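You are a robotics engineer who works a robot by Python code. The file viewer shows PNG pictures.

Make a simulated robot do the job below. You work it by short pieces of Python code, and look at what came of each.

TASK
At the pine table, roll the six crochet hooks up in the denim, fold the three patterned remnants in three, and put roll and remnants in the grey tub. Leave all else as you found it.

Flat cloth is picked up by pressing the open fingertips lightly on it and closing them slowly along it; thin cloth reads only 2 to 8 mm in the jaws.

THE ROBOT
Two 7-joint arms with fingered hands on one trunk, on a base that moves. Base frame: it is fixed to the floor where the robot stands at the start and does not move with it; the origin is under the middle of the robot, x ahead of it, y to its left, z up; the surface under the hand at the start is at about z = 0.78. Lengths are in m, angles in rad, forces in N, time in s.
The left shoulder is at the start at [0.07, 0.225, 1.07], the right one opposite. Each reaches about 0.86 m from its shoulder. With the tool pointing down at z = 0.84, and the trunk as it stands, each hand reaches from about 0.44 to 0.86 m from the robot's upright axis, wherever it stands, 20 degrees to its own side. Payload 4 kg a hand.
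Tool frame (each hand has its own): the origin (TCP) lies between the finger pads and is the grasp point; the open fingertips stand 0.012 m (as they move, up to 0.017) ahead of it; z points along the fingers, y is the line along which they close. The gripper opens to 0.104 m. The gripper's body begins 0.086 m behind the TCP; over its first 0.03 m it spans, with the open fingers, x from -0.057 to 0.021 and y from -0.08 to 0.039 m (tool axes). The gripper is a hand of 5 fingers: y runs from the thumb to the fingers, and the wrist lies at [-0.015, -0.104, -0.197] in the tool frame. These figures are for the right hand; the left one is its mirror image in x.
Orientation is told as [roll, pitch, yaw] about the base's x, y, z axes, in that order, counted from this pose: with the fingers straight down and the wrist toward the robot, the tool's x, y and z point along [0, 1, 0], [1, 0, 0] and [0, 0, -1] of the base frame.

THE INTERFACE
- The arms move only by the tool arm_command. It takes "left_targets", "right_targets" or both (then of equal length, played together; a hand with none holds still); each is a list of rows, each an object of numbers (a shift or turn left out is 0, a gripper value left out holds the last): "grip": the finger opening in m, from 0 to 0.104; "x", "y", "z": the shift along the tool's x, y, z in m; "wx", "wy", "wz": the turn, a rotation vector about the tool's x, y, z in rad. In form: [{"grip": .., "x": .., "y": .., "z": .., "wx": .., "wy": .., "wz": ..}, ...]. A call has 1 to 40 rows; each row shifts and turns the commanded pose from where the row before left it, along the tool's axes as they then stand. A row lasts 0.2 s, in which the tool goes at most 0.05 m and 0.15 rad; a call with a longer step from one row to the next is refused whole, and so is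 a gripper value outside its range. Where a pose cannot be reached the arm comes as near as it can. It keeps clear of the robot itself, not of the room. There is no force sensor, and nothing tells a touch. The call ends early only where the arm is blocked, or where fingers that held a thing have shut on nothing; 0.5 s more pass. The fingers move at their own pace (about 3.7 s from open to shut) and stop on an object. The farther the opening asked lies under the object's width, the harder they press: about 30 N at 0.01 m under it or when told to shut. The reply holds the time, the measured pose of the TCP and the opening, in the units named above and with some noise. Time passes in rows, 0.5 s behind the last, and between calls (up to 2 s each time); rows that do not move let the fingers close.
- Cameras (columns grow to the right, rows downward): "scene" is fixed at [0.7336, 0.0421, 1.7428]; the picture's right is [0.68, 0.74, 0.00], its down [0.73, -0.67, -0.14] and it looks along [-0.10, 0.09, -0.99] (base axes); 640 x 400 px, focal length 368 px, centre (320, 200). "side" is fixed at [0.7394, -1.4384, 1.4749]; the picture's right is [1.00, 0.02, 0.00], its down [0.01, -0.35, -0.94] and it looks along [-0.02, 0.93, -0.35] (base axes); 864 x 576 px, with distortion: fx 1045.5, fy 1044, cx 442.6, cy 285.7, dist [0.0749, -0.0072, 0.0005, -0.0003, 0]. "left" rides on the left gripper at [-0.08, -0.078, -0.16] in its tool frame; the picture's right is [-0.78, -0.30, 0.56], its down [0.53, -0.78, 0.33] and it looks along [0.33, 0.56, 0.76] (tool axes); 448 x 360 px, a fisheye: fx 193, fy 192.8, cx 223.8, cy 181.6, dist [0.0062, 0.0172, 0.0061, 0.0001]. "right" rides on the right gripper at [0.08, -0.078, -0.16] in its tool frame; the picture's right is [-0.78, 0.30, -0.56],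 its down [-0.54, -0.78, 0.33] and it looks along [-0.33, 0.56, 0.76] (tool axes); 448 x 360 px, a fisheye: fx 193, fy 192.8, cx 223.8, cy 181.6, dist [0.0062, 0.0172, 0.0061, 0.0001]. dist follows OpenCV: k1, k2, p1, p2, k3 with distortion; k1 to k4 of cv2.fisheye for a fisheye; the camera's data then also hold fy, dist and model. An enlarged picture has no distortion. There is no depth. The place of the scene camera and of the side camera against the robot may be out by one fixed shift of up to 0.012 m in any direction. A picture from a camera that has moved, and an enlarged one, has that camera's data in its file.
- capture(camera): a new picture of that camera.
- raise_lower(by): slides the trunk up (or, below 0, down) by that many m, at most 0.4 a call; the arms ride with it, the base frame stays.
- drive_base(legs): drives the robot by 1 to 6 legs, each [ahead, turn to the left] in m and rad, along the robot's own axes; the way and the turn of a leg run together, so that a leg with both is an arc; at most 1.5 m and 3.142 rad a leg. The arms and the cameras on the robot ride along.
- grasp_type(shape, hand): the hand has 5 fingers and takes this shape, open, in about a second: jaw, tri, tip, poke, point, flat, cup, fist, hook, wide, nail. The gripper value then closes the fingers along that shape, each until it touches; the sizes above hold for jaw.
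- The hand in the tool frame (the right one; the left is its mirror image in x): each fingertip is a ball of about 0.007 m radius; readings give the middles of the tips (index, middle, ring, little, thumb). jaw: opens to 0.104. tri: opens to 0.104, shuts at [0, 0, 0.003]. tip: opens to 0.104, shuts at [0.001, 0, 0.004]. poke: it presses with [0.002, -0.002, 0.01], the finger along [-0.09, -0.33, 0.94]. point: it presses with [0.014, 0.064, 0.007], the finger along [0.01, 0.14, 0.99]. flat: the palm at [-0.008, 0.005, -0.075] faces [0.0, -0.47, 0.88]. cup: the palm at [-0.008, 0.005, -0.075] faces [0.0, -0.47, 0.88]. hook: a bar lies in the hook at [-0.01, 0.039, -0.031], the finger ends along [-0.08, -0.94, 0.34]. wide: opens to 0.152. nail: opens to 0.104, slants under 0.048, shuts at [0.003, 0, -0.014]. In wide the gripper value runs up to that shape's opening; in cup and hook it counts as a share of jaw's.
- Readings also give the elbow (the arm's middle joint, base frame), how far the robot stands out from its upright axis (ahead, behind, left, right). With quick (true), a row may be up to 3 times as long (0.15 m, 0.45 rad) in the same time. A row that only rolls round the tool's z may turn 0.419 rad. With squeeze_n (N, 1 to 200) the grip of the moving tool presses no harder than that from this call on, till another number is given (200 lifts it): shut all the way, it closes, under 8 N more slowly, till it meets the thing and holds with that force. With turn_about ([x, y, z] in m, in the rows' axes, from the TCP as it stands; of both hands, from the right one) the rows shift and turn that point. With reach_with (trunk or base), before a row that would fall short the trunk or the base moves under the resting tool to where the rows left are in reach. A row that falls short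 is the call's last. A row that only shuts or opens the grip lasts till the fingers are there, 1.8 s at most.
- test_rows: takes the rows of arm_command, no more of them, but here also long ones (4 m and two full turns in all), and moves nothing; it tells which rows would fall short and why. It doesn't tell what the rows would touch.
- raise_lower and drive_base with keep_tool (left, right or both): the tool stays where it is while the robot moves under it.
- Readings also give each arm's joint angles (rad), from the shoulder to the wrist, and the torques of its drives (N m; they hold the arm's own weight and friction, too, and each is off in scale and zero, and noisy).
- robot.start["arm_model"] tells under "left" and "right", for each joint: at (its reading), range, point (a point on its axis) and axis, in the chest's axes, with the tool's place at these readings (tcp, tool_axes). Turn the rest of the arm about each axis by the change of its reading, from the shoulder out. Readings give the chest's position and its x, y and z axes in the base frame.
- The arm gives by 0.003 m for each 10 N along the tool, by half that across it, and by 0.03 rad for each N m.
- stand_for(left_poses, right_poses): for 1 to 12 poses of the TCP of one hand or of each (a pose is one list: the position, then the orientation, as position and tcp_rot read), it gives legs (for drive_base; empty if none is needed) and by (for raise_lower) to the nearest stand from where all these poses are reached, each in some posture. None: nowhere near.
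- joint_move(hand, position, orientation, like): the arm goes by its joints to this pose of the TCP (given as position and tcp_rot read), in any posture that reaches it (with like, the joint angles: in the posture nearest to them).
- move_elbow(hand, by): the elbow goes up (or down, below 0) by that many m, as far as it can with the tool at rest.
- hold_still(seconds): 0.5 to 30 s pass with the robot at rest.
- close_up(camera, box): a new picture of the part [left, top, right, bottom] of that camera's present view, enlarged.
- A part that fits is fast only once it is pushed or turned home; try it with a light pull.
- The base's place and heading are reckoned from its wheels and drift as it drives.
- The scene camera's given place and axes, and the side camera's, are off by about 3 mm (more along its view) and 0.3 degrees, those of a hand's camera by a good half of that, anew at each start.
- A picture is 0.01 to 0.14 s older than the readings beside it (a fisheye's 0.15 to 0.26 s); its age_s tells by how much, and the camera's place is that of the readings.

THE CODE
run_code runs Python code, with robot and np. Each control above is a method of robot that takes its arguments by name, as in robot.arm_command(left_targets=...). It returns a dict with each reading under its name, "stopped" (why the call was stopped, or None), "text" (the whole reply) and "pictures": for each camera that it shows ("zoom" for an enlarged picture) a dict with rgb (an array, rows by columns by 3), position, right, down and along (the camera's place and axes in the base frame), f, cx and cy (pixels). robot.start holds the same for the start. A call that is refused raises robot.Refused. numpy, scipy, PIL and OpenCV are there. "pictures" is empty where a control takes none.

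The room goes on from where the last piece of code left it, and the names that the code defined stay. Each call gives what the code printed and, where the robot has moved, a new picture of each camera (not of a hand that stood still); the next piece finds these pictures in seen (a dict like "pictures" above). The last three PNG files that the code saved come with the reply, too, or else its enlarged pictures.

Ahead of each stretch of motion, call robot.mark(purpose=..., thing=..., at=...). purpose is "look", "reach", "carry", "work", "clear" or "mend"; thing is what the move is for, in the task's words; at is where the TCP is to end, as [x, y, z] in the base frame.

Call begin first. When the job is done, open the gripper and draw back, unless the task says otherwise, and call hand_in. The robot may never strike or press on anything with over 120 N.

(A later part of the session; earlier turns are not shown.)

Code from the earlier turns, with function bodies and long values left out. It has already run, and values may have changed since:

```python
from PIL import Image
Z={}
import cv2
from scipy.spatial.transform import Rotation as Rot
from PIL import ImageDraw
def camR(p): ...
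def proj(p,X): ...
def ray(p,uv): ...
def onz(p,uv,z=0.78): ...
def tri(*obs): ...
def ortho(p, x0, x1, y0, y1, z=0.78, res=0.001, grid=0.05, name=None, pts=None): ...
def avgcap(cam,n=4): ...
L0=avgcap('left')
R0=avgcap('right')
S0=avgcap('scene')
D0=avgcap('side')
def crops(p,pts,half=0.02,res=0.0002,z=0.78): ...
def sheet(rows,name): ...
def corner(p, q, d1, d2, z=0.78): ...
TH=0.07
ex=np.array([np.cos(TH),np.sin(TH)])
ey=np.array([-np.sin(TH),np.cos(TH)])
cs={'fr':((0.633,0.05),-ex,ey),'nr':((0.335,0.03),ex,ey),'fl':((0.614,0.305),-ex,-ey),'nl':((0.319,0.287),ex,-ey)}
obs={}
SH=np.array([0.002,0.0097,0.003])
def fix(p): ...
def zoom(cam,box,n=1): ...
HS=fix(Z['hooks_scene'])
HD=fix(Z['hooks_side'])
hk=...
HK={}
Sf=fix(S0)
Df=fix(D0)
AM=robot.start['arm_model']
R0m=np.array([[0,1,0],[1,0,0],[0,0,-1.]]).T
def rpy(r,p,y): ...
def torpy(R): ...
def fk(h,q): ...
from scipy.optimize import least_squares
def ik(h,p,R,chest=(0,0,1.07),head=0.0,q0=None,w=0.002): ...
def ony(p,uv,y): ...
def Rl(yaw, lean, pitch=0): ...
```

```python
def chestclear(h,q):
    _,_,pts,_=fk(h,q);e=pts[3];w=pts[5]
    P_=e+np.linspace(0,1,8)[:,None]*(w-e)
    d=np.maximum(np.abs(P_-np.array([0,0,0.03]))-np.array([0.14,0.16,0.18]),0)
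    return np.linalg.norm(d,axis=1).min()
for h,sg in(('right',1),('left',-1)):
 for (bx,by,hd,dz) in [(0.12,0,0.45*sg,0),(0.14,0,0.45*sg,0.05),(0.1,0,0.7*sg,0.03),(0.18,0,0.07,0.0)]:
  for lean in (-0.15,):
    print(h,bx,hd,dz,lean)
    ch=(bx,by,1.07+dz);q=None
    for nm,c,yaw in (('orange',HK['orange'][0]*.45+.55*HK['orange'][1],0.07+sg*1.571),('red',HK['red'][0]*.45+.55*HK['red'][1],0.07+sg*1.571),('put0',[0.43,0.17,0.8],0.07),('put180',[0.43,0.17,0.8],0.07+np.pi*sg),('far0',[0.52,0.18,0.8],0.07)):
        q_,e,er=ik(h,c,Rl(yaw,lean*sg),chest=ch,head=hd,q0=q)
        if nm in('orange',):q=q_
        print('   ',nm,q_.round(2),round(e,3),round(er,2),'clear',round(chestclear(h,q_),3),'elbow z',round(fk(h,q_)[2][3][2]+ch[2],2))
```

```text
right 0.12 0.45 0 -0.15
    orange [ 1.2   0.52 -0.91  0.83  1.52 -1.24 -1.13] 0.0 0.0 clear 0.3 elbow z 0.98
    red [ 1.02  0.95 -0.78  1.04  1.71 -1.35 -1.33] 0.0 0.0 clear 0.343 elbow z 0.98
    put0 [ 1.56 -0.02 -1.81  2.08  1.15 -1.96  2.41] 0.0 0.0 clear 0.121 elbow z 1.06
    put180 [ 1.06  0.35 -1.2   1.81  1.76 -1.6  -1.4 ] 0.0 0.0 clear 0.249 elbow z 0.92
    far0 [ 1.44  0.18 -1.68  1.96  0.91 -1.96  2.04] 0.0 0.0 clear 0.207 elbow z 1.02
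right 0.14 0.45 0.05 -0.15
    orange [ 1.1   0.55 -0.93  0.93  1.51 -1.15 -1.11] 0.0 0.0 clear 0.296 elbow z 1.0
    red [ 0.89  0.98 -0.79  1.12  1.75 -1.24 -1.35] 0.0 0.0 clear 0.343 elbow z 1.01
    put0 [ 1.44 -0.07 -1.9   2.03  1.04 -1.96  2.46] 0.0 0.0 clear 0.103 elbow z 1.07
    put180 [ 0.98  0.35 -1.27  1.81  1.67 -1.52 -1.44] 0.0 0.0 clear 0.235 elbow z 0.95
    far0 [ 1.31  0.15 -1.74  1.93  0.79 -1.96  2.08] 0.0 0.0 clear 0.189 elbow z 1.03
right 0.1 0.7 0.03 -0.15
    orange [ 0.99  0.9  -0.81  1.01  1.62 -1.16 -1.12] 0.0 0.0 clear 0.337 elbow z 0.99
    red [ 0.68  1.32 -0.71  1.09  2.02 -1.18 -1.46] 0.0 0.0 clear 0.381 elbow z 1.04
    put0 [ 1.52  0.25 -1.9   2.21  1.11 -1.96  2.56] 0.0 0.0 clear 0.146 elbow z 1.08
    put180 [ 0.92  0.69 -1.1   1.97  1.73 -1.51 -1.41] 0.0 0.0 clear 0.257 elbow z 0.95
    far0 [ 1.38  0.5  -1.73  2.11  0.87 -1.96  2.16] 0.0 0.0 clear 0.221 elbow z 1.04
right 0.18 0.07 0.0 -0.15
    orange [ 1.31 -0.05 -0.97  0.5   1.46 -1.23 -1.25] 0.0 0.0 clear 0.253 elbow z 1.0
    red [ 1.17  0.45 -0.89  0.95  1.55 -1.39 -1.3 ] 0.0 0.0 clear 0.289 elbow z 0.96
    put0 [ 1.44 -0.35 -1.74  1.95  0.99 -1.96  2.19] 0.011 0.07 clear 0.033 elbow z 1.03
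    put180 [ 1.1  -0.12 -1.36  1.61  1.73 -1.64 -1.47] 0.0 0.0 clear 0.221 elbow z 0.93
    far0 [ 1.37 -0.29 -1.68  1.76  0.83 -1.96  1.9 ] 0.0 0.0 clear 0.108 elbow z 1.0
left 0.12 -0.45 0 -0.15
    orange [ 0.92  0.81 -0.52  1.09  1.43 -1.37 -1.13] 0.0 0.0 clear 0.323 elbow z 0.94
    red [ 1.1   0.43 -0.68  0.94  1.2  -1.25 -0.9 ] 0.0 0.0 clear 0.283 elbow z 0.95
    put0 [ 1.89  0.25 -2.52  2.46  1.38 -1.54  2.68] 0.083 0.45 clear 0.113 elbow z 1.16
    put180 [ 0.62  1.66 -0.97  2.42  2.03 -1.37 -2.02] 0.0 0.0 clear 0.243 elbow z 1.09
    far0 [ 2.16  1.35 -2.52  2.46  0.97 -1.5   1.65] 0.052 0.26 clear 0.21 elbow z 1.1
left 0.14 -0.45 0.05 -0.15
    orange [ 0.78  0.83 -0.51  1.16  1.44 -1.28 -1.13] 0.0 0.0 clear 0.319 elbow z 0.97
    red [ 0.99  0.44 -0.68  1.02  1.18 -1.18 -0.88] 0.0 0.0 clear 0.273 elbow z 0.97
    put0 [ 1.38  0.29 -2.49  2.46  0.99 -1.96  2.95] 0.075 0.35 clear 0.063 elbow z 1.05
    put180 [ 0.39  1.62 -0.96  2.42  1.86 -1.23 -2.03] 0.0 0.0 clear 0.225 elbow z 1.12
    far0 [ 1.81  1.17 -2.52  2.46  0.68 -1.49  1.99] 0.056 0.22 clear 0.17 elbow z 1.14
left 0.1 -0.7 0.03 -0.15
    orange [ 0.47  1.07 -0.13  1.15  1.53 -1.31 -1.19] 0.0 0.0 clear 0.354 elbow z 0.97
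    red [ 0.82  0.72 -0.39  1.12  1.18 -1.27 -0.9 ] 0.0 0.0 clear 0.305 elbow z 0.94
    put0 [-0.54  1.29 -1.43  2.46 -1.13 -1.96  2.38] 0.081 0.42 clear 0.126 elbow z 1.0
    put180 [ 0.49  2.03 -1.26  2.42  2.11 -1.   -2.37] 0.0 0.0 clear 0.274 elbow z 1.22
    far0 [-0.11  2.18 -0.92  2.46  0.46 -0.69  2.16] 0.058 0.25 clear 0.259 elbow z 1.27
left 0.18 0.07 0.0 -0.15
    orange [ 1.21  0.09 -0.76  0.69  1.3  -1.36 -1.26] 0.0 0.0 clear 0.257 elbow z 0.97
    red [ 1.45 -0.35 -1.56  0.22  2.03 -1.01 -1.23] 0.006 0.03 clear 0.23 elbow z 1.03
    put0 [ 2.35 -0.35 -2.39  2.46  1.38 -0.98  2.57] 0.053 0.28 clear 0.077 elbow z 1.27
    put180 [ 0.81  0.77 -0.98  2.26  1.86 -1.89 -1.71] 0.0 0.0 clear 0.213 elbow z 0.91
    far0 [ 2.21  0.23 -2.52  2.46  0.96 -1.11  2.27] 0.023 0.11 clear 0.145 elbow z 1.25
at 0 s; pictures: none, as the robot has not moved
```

```python
print('board corner',tri((Sf,(569,159)),(Df,(564,118))))
print('rail2 near end',tri((HS,(223,305)),(HD,(500,457))),'rail1 near end',tri((HS,(165,250)),(HD,(269,461))))
print('rail2 far end',tri((HS,(406,106)),(HD,(396,128))),'rail1 far end',tri((HS,(353,54)),(HD,(191,127))))
def arc(s,t,p=(0,0,0)):
    x,y,h=p
    if abs(t)<1e-6: return (x+s*np.cos(h),y+s*np.sin(h),h)
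    r=s/t;return (x+r*(np.sin(h+t)-np.sin(h)),y-r*(np.cos(h+t)-np.cos(h)),h+t)
for leg in ((0.135,0.52),(0.15,0.55),(0.16,0.5)):
    b=arc(*leg);print(leg,np.round(b,3))
    for lean in (0,-0.1):
        q=None
        for nm,c,yaw in (('g1',[0.85,0.042,0.808],1.64),('g2',[0.878,-0.088,0.81],1.64),('put',[0.43,0.17,0.8],0.07+np.pi)):
            q,e,er=ik('right',c,Rl(yaw,lean),chest=(b[0],b[1],1.07),head=b[2],q0=q)
            print('  ',lean,nm,q.round(2),round(e,3),round(er,2))
```

```text
board corner (array([0.9267, 0.5064, 1.0791]), [0.002, 0.002])
rail2 near end (array([ 0.8889, -0.1338,  0.7961]), [0.0021, 0.0021]) rail1 near end (array([ 0.8213, -0.1399,  0.7974]), [0.0027, 0.0027])
rail2 far end (array([0.8748, 0.0995, 0.7955]), [0.0034, 0.0034]) rail1 far end (array([0.8081, 0.096 , 0.7971]), [0.0018, 0.0018])
(0.135, 0.52) [0.129 0.034 0.52 ]
   0 g1 [ 1.09  0.8  -0.81  1.02  1.64 -1.4  -1.07] 0.0 0.0
   0 g2 [ 1.1   0.92 -0.76  0.8   1.71 -1.54 -1.37] 0.0 0.0
   0 put [ 1.01  0.43 -1.15  1.92  1.77 -1.7  -1.24] 0.0 0.0
   -0.1 g1 [ 1.05  0.86 -0.83  1.15  1.63 -1.29 -1.06] 0.0 0.0
   -0.1 g2 [ 1.02  1.   -0.76  0.96  1.75 -1.42 -1.35] 0.0 0.0
   -0.1 put [ 0.99  0.49 -1.14  1.98  1.76 -1.62 -1.31] 0.0 0.0
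(0.15, 0.55) [0.143 0.04  0.55 ]
   0 g1 [ 1.02  0.9  -0.8   1.15  1.68 -1.37 -1.02] 0.0 0.0
   0 g2 [ 1.    1.04 -0.73  0.94  1.78 -1.5  -1.32] 0.0 0.0
   0 put [ 0.98  0.47 -1.14  1.99  1.76 -1.68 -1.19] 0.0 0.0
   -0.1 g1 [ 0.99  0.97 -0.83  1.27  1.67 -1.25 -1.01] 0.0 0.0
   -0.1 g2 [ 0.94  1.12 -0.75  1.08  1.82 -1.37 -1.32] 0.0 0.0
   -0.1 put [ 0.98  0.54 -1.14  2.05  1.75 -1.59 -1.26] 0.0 0.0
(0.16, 0.5) [0.153 0.039 0.5  ]
   0 g1 [ 1.04  0.84 -0.82  1.16  1.66 -1.37 -1.  ] 0.0 0.0
   0 g2 [ 1.03  0.99 -0.76  0.97  1.76 -1.5  -1.29] 0.0 0.0
   0 put [ 1.    0.4  -1.17  1.97  1.75 -1.68 -1.18] 0.0 0.0
   -0.1 g1 [ 1.02  0.9  -0.85  1.28  1.64 -1.26 -0.99] 0.0 0.0
   -0.1 g2 [ 0.97  1.06 -0.77  1.11  1.79 -1.37 -1.29] 0.0 0.0
   -0.1 put [ 1.    0.46 -1.18  2.03  1.74 -1.59 -1.25] 0.0 0.0
at 0 s; pictures: none, as the robot has not moved
```

```python
ST={}
def show(r,hs=('right','left')):
    ST['r']=r
    print('t',r['clock'],'stopped',r['stopped'],'base',r['robot x, y, heading'],'chest',r['chest position'])
    for h in hs: print(' ',h,r[h+'_position'],r[h+'_tcp_rot'],'w',r[h+'_width'],'q',r[h+'_joint angles'],'elb',r[h+'_elbow'])
robot.mark(purpose='reach',thing='crochet hooks',at=[0.62,0.17,0.95])
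r=robot.drive_base(legs=[[0.145,0.55]]);show(r);print(r['text'][:600])
```

```text
t 2.3 stopped None base [0.134, 0.0369, 0.558] chest [0.1354, 0.038, 1.0698]
  right [0.6249, 0.1756, 0.9514] [0.0, 0.0, 0.557] w 0.1038 q [1.515, 0.792, -1.225, 2.183, 1.077, -1.689, 1.274] elb [0.638, -0.176, 1.063]
  left [0.4041, 0.4464, 0.9224] [-0.002, 0.0, 0.555] w 0.1038 q [1.061, 0.955, -0.784, 2.386, 0.986, -1.792, 1.11] elb [0.094, 0.584, 0.984]
clock: 2.3
left_position: [0.4041, 0.4464, 0.9224]
left_tcp_rot: [-0.002, 0.0, 0.555]
left_width: 0.1038
left_shape: jaw
left_fingertips: [[-0.0058, 0.0582, 0.0033], [0.011, 0.0595, 0.0038], [0.0266, 0.0601, 0.0005], [0.0433, 0.0565, -0.0186], [0.0005, -0.0582, 0.0023]]
left_joint angles: [1.061, 0.955, -0.784, 2.386, 0.986, -1.792, 1.11]
left_joint torques: [11.98, 3.83, 4.2, -0.48, -0.72, 0.38, -0.04]
left_elbow: [0.094, 0.584, 0.984]
right_position: [0.6249, 0.1756, 0.9514]
right_tcp_rot: [0.0, 0.0, 0.557]
right_width: 0.1038
right_shape: jaw
right_fingertips: [[0.0058, 0.0581, 0.0026], [-0
at 2 s; pictures: scene, right, left, side
```

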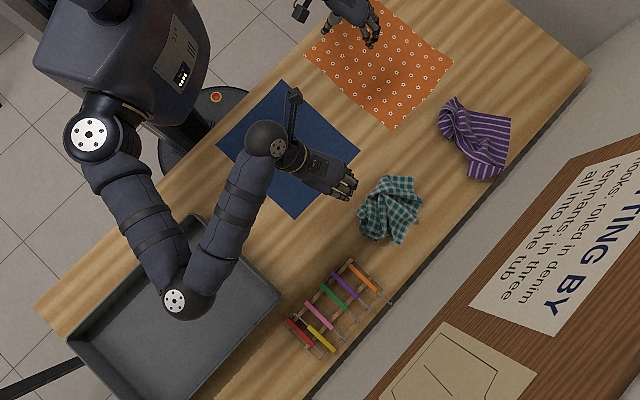

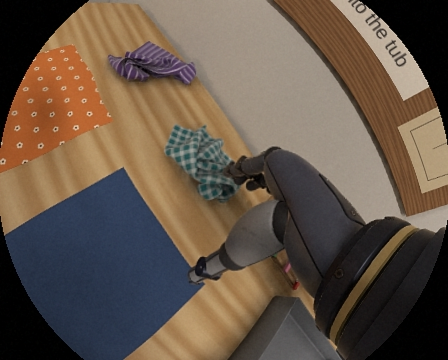

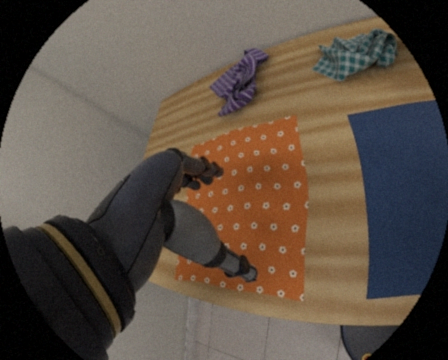

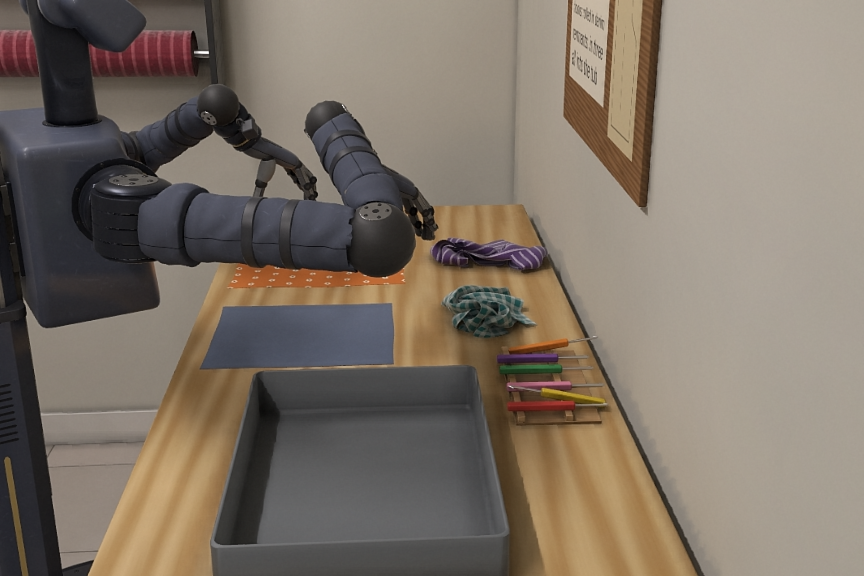

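```python
from scipy.interpolate import PchipInterpolator
CMD={}
def sync(hs=('right','left')):
    r=ST['r']
    for h in hs: CMD[h]=(np.array(r[h+'_position'],float),rpy(*r[h+'_tcp_rot']))
sync()
def mkpath(start,wps):
    ps=[np.array(start[0],float)]+[np.array(w[0],float) for w in wps]
    Rs=[start[1]]
    for w in wps: Rs.append(Rs[-1] if len(w)<2 or w[1] is None else w[1])
    return ps,Rs
def plan(paths,v=0.035,w=0.13,ease=True,n=None):
    # paths: {hand:[(p,R,grip),...]} with equal numbers of waypoints
    D={h:mkpath(CMD[h],wp) for h,wp in paths.items()}
    K=len(next(iter(paths.values())))
    vs=np.broadcast_to(v,K)
    seg=[max(max(np.linalg.norm(ps[i+1]-ps[i])/vs[i],Rot.from_matrix(Rs[i].T@Rs[i+1]).magnitude()/w,0.3) for ps,Rs in D.values()) for i in range(K)]
    T=np.r_[0,np.cumsum(seg)]
    N=int(np.ceil(T[-1]+(1.0 if ease else 0))) if n is None else n
    while True:
        wt=np.ones(N)
        if ease and N>=4: wt[0]=wt[-1]=0.5
        ts=np.r_[0,np.cumsum(wt)]/wt.sum()*T[-1]
        out={};ok=True
        for h,(ps,Rs) in D.items():
            pp=PchipInterpolator(T,np.array(ps))(ts) if K>1 else np.array([ps[0]+(ps[1]-ps[0])*t/T[-1] for t in ts])
            RR=[];gs=[]
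            g0=GR[h];gl=[g0]
            for wp in paths[h]: gl.append(wp[2] if len(wp)>2 and wp[2] is not None else gl[-1])
            for t in ts:
                i=min(np.searchsorted(T,t,side='left')-1,K-1);i=max(i,0);u=(t-T[i])/(T[i+1]-T[i])
                RR.append(Rs[i]@Rot.from_rotvec(u*Rot.from_matrix(Rs[i].T@Rs[i+1]).as_rotvec()).as_matrix());gs.append(gl[i+1])
            out[h]=[(pp[j],RR[j],gs[j]) for j in range(1,N+1)]
            for j in range(N):
                if np.linalg.norm(pp[j+1]-pp[j])>0.049 or Rot.from_matrix(RR[j].T@RR[j+1]).magnitude()>0.148: ok=False
        if ok: return out
        N+=1
GR={'right':0.104,'left':0.104}
def torows(h,seq):
    p,R=CMD[h];g=GR[h];rows=[]
    for q,Q,gg in seq:
        d=R.T@(np.array(q)-p);wv=Rot.from_matrix(R.T@Q).as_rotvec()
        row=dict(zip(('x','y','z','wx','wy','wz'),[round(float(a),6) for a in np.r_[d,wv]]))
        if gg is not None and gg!=g: row['grip']=float(gg);g=gg
        rows.append(row);p,R=np.array(q),Q
    return rows
def test(seqs):
    r=robot.test_rows(**{h+'_targets':torows(h,s) for h,s in seqs.items()});return r['text']
def run(seqs,quiet=False,**kw):
    r=robot.arm_command(**{h+'_targets':torows(h,s) for h,s in seqs.items()},**kw)
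    ST['r']=r
    for h,s in seqs.items():
        CMD[h]=(np.array(s[-1][0],float),s[-1][1])
        for x in s:
            if x[2] is not None: GR[h]=x[2]
    if not quiet or r['stopped']:
        print('t',r['clock'],'stopped',r['stopped'],'chest z',r['chest position'][2])
        for h in seqs:
            e=np.array(r[h+'_position'])-CMD[h][0];er=Rot.from_matrix(rpy(*r[h+'_tcp_rot'])@CMD[h][1].T).as_rotvec()
            print(' ',h,r[h+'_position'],r[h+'_tcp_rot'],'err',(e*1000).round(1),er.round(3),'w',r[h+'_width'],'elb',r[h+'_elbow'],'q',np.round(r[h+'_joint angles'],2))
    extra=[l for l in r['text'].split('\n') if not l.split(':')[0] in r]
    if extra and not quiet: print('  note:',extra)
    if r['stopped']: sync(list(seqs));raise RuntimeError('stopped: '+str(r['stopped']))
    return r
def go(paths,v=0.035,w=0.13,ease=True,n=None,quiet=False,**kw):
    return run(plan(paths,v,w,ease,n),quiet=quiet,**kw)
def tips(h,r=None):
    r=r or ST['r'];return np.array(r[h+'_position'])+np.array(r[h+'_fingertips'])@rpy(*r[h+'_tcp_rot']).T
YH=0.066+np.pi/2
sq=plan({'right':[([0.80,0.07,0.90],Rl(1.45,0)),([0.850,0.0416,0.85],Rl(YH,0))]})
print(len(sq['right']),test(sq))
```

```text
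11 every row is in reach
right fingertips at the last pose, as now bent (base frame): [[0.84, 0.098, 0.847], [0.857, 0.1, 0.846], [0.874, 0.101, 0.85], [0.889, 0.1, 0.869], [0.854, -0.018, 0.848]]
at 2 s; pictures: scene, side
```

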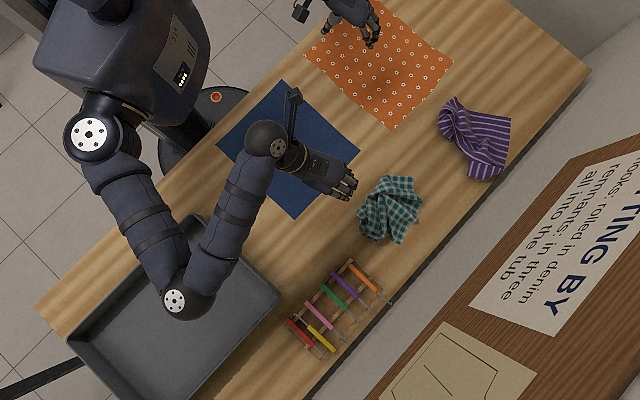

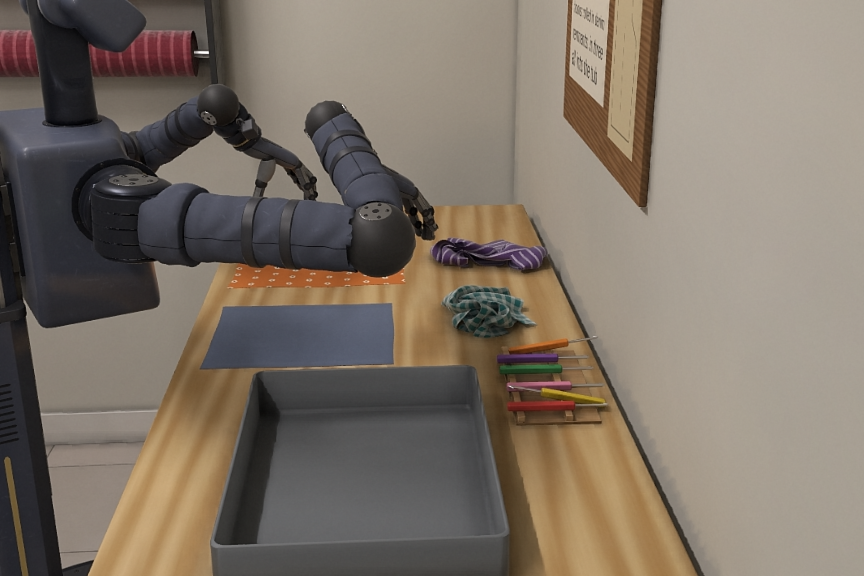

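```python
robot.mark(purpose='reach',thing='crochet hooks',at=[0.844,0.041,0.81])
sq=plan({'right':[([0.795,0.07,0.895],Rl(1.45,0)),([0.844,0.0412,0.845],Rl(YH,0))],'left':[(CMD['left'][0],None,0.07),(CMD['left'][0],None,0.07)]})
r=run(sq);print(r['left_width'],r['left_fingertips'])
def mark(p,pts,name=None,col=(255,255,0),scale=1,rad=3):
    I=Image.fromarray(p['rgb']).resize((int(p['rgb'].shape[1]*scale),int(p['rgb'].shape[0]*scale)),Image.BICUBIC);D=ImageDraw.Draw(I)
    if len(pts):
      for u,v in (proj(p,pts)+0.5)*scale: D.ellipse([u-rad,v-rad,u+rad,v+rad],outline=col)
    if name:I.save(name)
    return I
def zoomat(cam,X,half):
    if cam in('scene','side'): p=Sf if cam=='scene' else Df
    else: p=robot.capture(camera=cam)['pictures'][cam]
    u,v=proj(p,X)[0];H,W=p['rgb'].shape[:2];a=W/H
    hw=half*a;u=min(max(u,hw),W-hw);v=min(max(v,half),H-half)
    return zoom(cam,[u-hw,v-half,u+hw,v+half])
allh=np.concatenate(list(HK.values()))
T_=tips('right')
zs=zoomat('side',[0.86,0.04,0.82],55);mark(zs,np.r_[T_,allh],'a.png')
zr=zoomat('right',[0.85,0.04,0.81],80);mark(zr,np.r_[T_,allh],'b.png',scale=2)
zc=zoomat('scene',[0.85,0.04,0.81],45);mark(zc,np.r_[T_,allh],'c.png',scale=1.5)
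```

```text
t 5.0 stopped None chest z 1.0688
  right [0.8436, 0.041, 0.845] [0.003, 0.002, 1.635] err [-0.4 -0.2  0. ] [-0.002  0.003 -0.002] w 0.1038 elb [0.614, -0.242, 1.015] q [ 1.25  0.99 -1.1   1.17  1.86 -1.31 -0.99]
  left [0.4038, 0.446, 0.9226] [-0.002, 0.0, 0.555] err [-0.3 -0.4  0.2] [0. 0. 0.] w 0.0705 elb [0.094, 0.584, 0.983] q [ 1.06  0.95 -0.78  2.39  0.99 -1.79  1.11]
0.0705 [[-0.0064, 0.0423, 0.0034], [0.0108, 0.0418, 0.0037], [0.0269, 0.043, 0.0001], [0.0429, 0.0436, -0.0122], [-0.0003, -0.0435, 0.0018]]
at 5 s; pictures: scene, right, left, side, a.png, b.png, c.png
```

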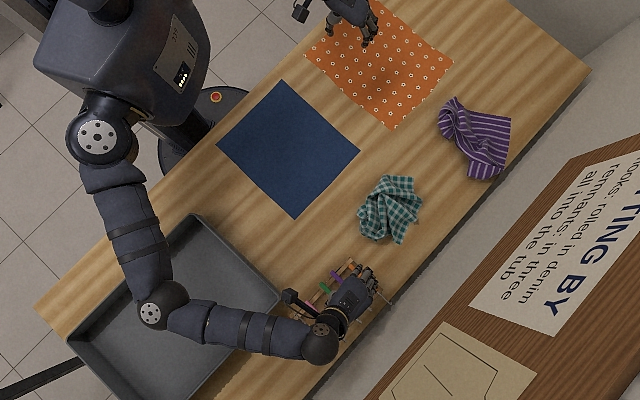

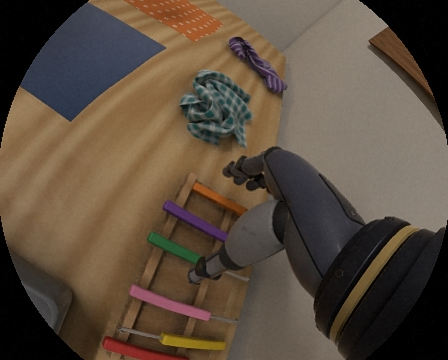

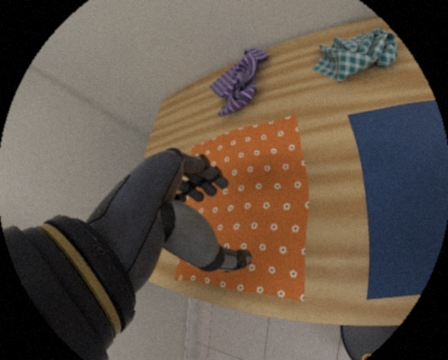

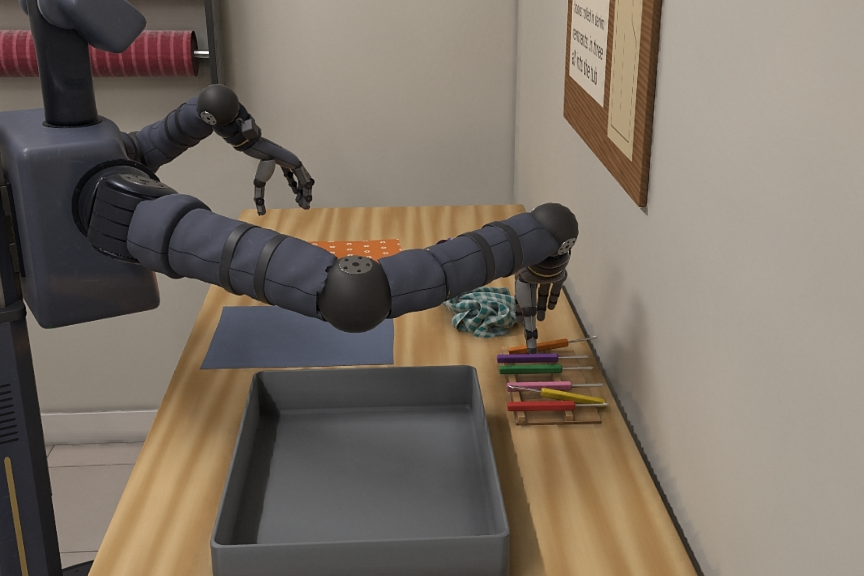

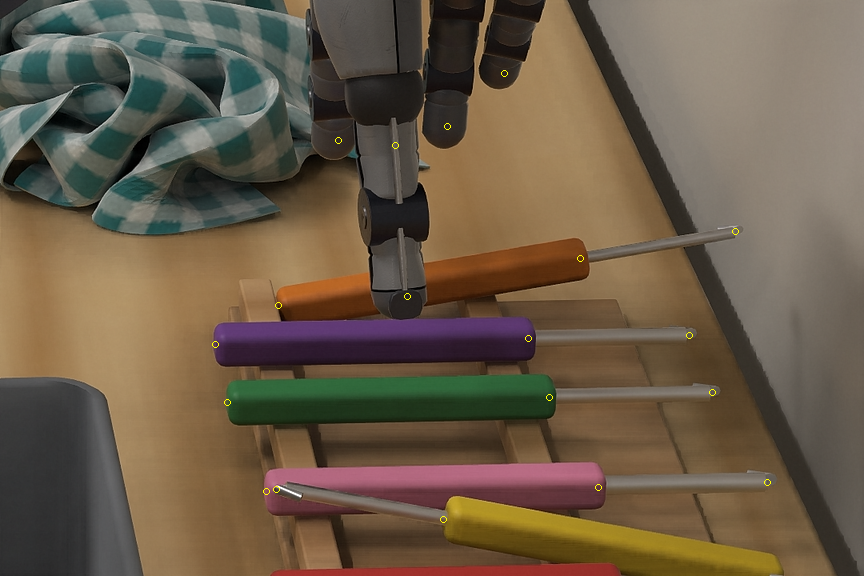

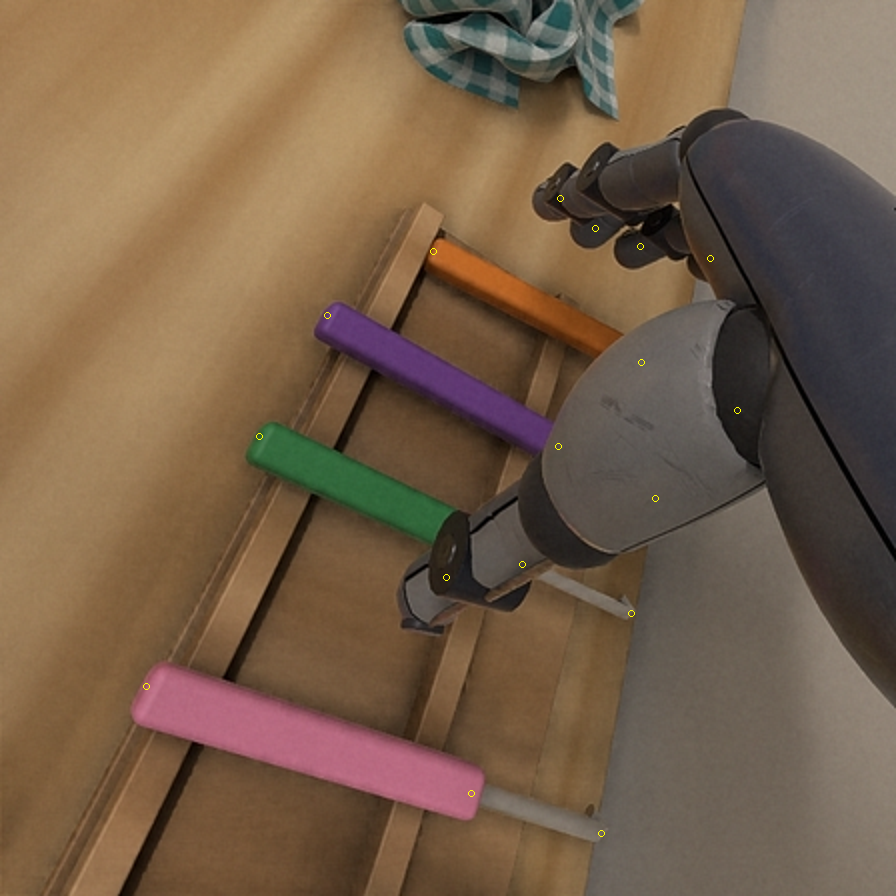

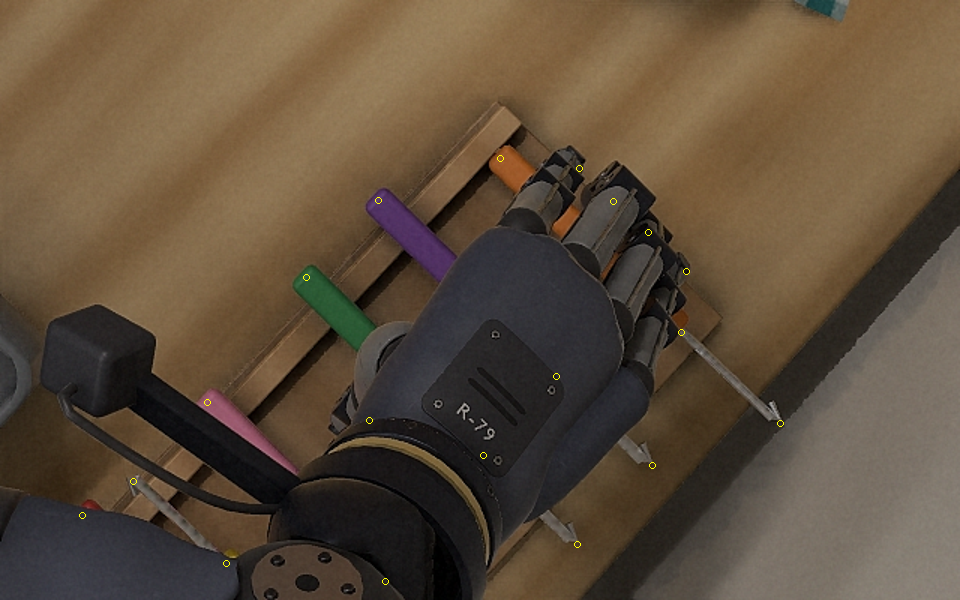

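```python
def grip(gs,nrows=2,**kw):
    # gs: {hand:opening}
    r=robot.arm_command(**{h+'_targets':[{'grip':float(g)}]*nrows for h,g in gs.items()},**kw);ST['r']=r
    for h,g in gs.items():
        GR[h]=g;print('t',r['clock'],h,'w',r[h+'_width'],'err',((np.array(r[h+'_position'])-CMD[h][0])*1000).round(1),'stopped',r['stopped'],'tips',r[h+'_fingertips'])
    return r
r=go({'right':[([0.848,0.0405,0.8047],Rl(YH,0))]},v=0.015)
print(r['right_fingertips'])
zs=zoomat('side',[0.86,0.04,0.81],45);zr=zoomat('right',[0.85,0.04,0.81],80)
```

```text
t 6.2 stopped None chest z 1.0688
  right [0.8472, 0.0401, 0.8045] [0.002, 0.004, 1.634] err [-0.8 -0.4 -0.2] [-0.004  0.002 -0.003] w 0.1038 elb [0.613, -0.238, 0.999] q [ 1.17  0.96 -1.1   1.13  1.86 -1.25 -1.05]
[[0.0058, 0.0581, 0.0026], [-0.0114, 0.058, 0.0045], [-0.0272, 0.0587, -0.0012], [-0.0434, 0.057, -0.019], [-0.0003, -0.0588, 0.0018]]
at 6 s; pictures: scene, right, side, 044_zoom.png, 046_zoom.png
```

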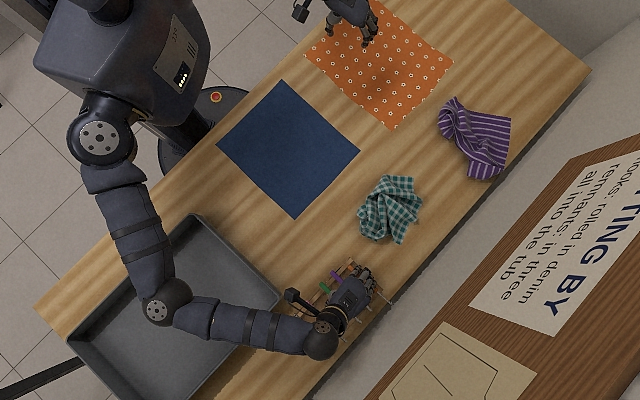

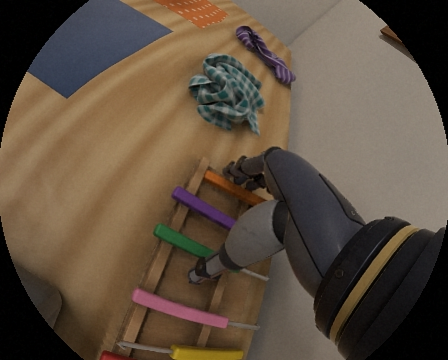

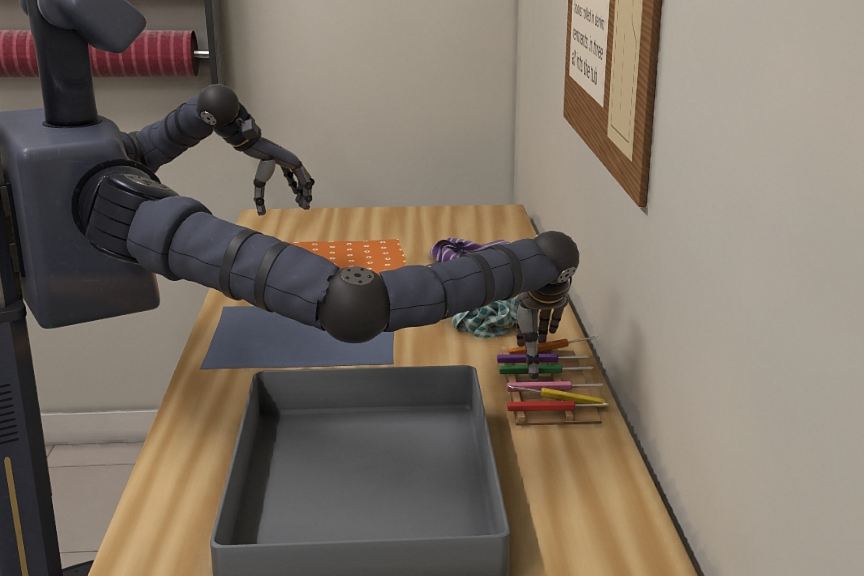

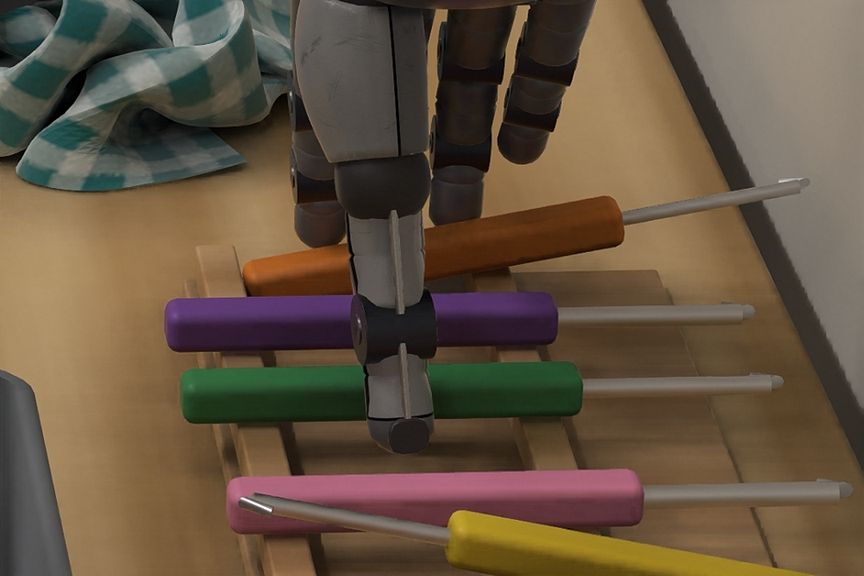

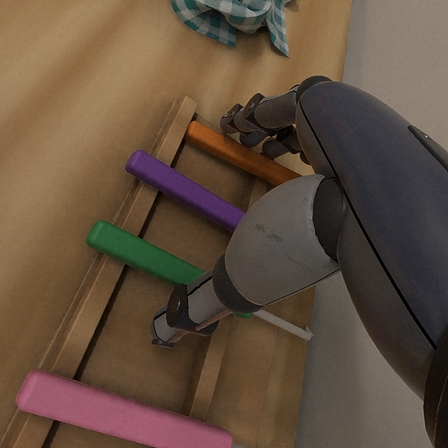

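```python
p=CMD['right'][0]+[0,0,-0.001]
r=run({'right':[(p,CMD['right'][1],0.02)]*14},squeeze_n=10);print(r['right_fingertips'])
zs=zoomat('side',[0.86,0.04,0.81],45);zr=zoomat('right',[0.85,0.04,0.81],60)
```

```text
t 13.9 stopped None chest z 1.0688
  right [0.8476, 0.0399, 0.804] [0.002, 0.004, 1.634] err [-0.4 -0.6  0.3] [-0.004  0.002 -0.003] w 0.029 elb [0.613, -0.238, 0.998] q [ 1.17  0.96 -1.1   1.13  1.86 -1.25 -1.06]
[[0.0052, 0.0192, 0.0043], [-0.0105, 0.0215, 0.004], [-0.0276, 0.021, 0.0], [-0.0425, 0.0171, -0.0126], [-0.0009, -0.0249, 0.0027]]
at 15 s; pictures: scene, right, side, 049_zoom.png, 051_zoom.png
```

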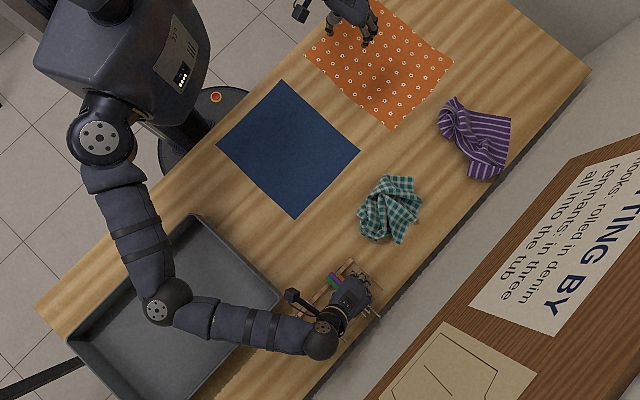

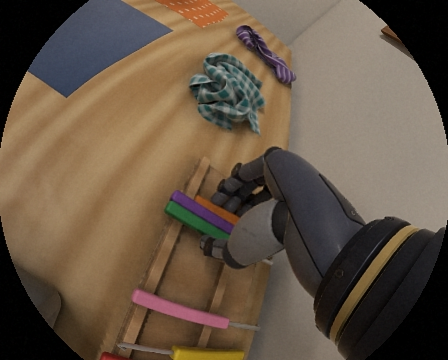

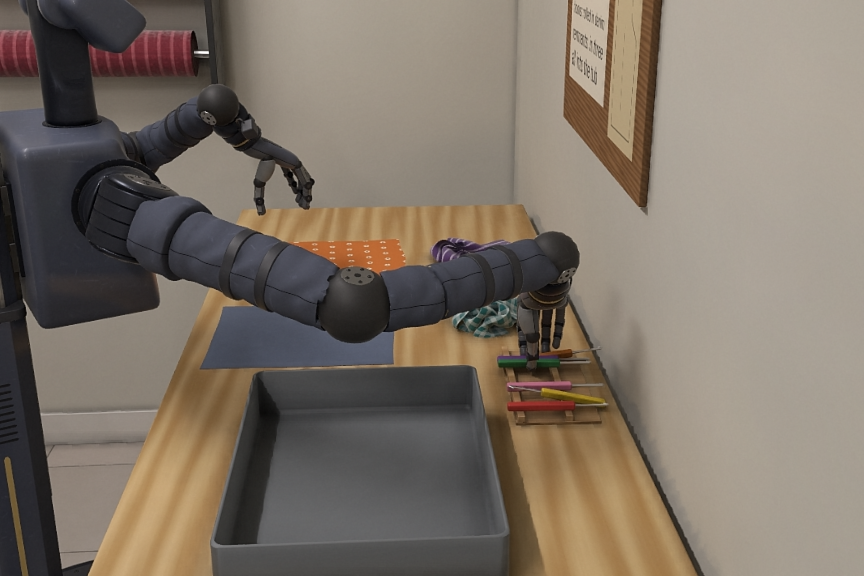

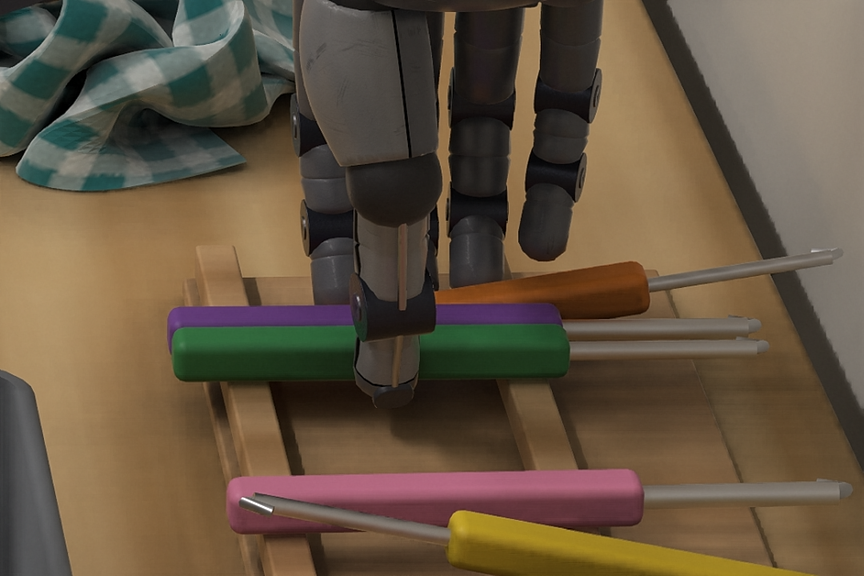

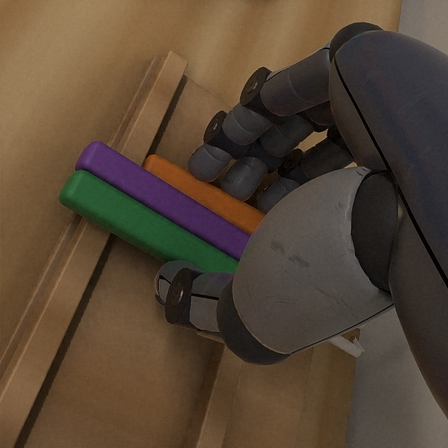

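```python
EX=np.array([np.cos(TH),np.sin(TH),0]);EY=np.array([-np.sin(TH),np.cos(TH),0]);EZ=np.array([0,0,1.])
DN=np.array([0.327,0.162,0.0])
def dpt(s,t,z): return DN+s*EX+t*EY+z*EZ
YP=TH+np.pi
put1=dpt(0.098,-0.02,0.81)
robot.mark(purpose='carry',thing='crochet hooks',at=put1.tolist())
sq=plan({'right':[([0.842,0.04,0.85],None),([0.66,0.09,0.885],Rl(2.35,0)),(put1+[0.012,0,0.04],Rl(YP,0)),(put1,None)]},v=[0.02,0.04,0.04,0.018])
print(len(sq['right']),test(sq))
r=run(sq);print(r['right_fingertips'])
zs=zoomat('side',[0.43,0.15,0.80],40)
zr=zoomat('right',put1,70)
```

```text
18 every row is in reach
right fingertips at the last pose, as now bent (base frame): [[0.406, 0.141, 0.807], [0.404, 0.158, 0.807], [0.403, 0.174, 0.811], [0.407, 0.19, 0.823], [0.452, 0.15, 0.808]]
t 20.3 stopped None chest z 1.0694
  right [0.4261, 0.1487, 0.8105] [0.002, 0.0, -3.067] err [-0.1 -0.2  0.5] [-0.002 -0.     0.005] w 0.0206 elb [0.623, -0.12, 0.955] q [ 1.14  0.58 -1.29  2.06  1.88 -1.55 -1.22]
[[0.0056, 0.017, 0.0041], [-0.0107, 0.0171, 0.0027], [-0.0271, 0.017, -0.0004], [-0.0427, 0.0203, -0.0119], [-0.0005, -0.0171, 0.004]]
at 20 s; pictures: scene, right, side, 055_zoom.png, 057_zoom.png
```

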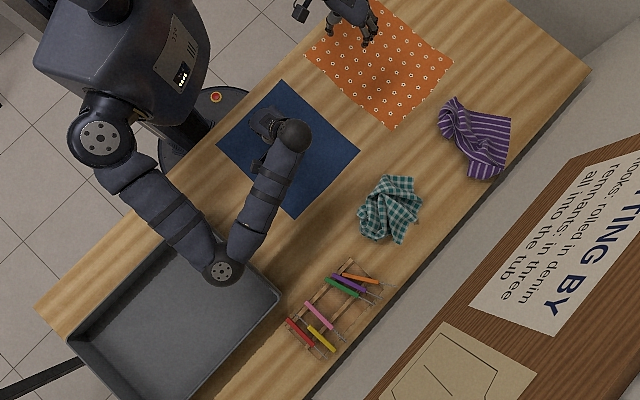

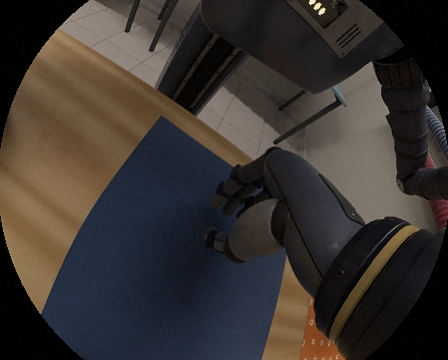

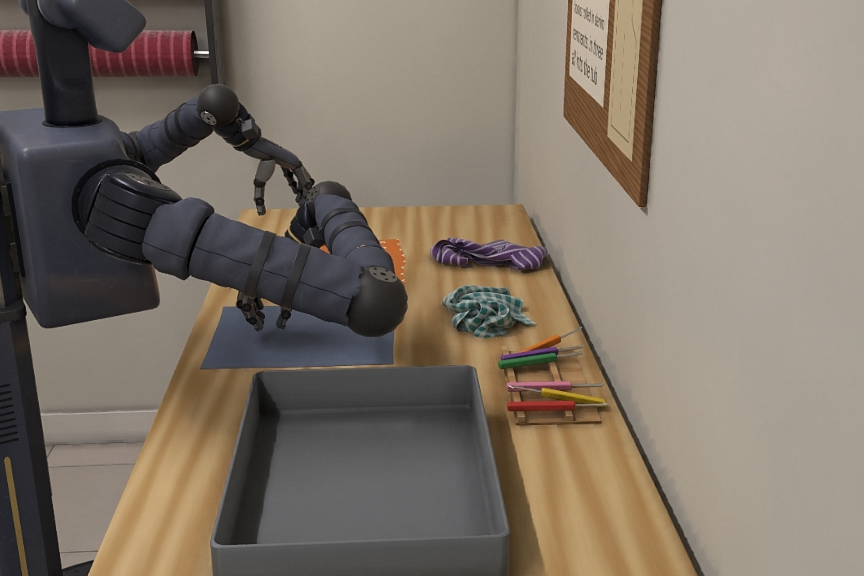

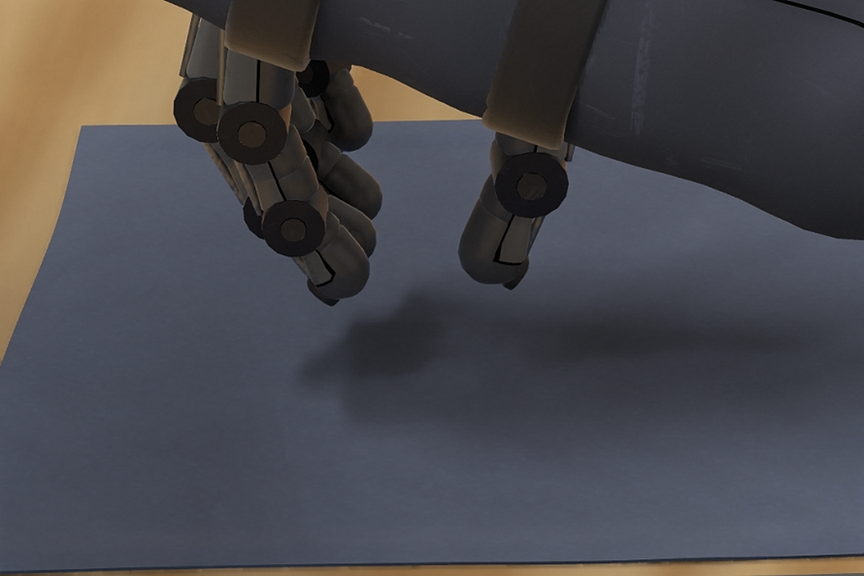

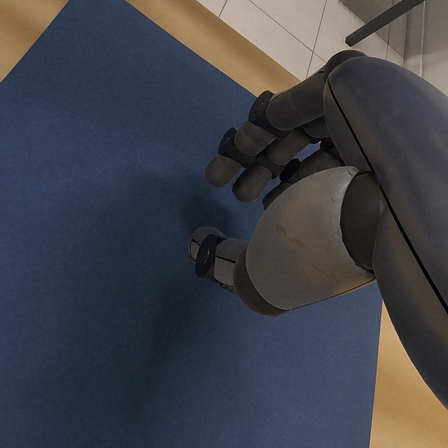

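```python
HS=zoom('scene',[280,255,400,360]);HD=zoom('side',[480,315,630,435])
```

```text
at 20 s; pictures: 059_zoom.png, 060_zoom.png
```

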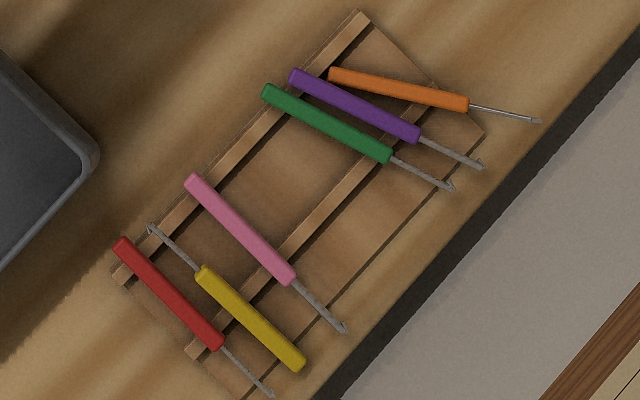

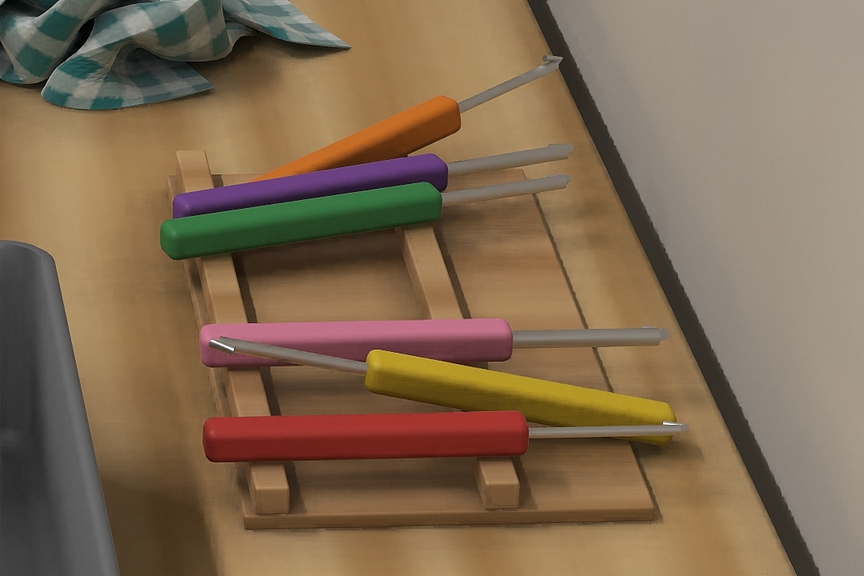

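```python
hk={'orange':[((330,73),None),((467,105),(455,112)),((542,122),(561,61))],
'purple':[((291,75),(178,211)),((419,135),(444,170)),((485,167),(571,151))],
'green':[((264,90),(168,240)),((391,156),(439,200)),((456,189),(570,181))]}
for k,v in hk.items():
    r_=[tri((HS,a),(HD,b))[0] if b else onz(HS,a,0.795) for a,b in v];HK[k]=np.array(r_)
    d=HK[k][2]-HK[k][0]
    print(k,HK[k].round(4).tolist(),'len',np.linalg.norm(d).round(3),np.linalg.norm(HK[k][1]-HK[k][0]).round(3),'yaw',np.arctan2(d[1],d[0]).round(3),'tilt',np.arcsin(d[2]/np.linalg.norm(d)).round(3))
ortho(HS,0.78,0.97,-0.16,0.13,z=0.803,res=0.00025,grid=0.02,name='a.png')
```

```text
orange [[0.8191, 0.0531, 0.795], [0.8958, 0.1052, 0.8076], [0.9344, 0.1333, 0.8145]] len 0.142 0.094 yaw 0.607 tilt 0.138
purple [[0.8026, 0.0332, 0.8041], [0.8892, 0.0689, 0.8029], [0.933, 0.0867, 0.8021]] len 0.141 0.094 yaw 0.389 tilt -0.014
green [[0.7983, 0.0135, 0.8031], [0.8862, 0.0461, 0.8026], [0.9302, 0.063, 0.802]] len 0.141 0.094 yaw 0.359 tilt -0.007
at 20 s; pictures: a.png
```

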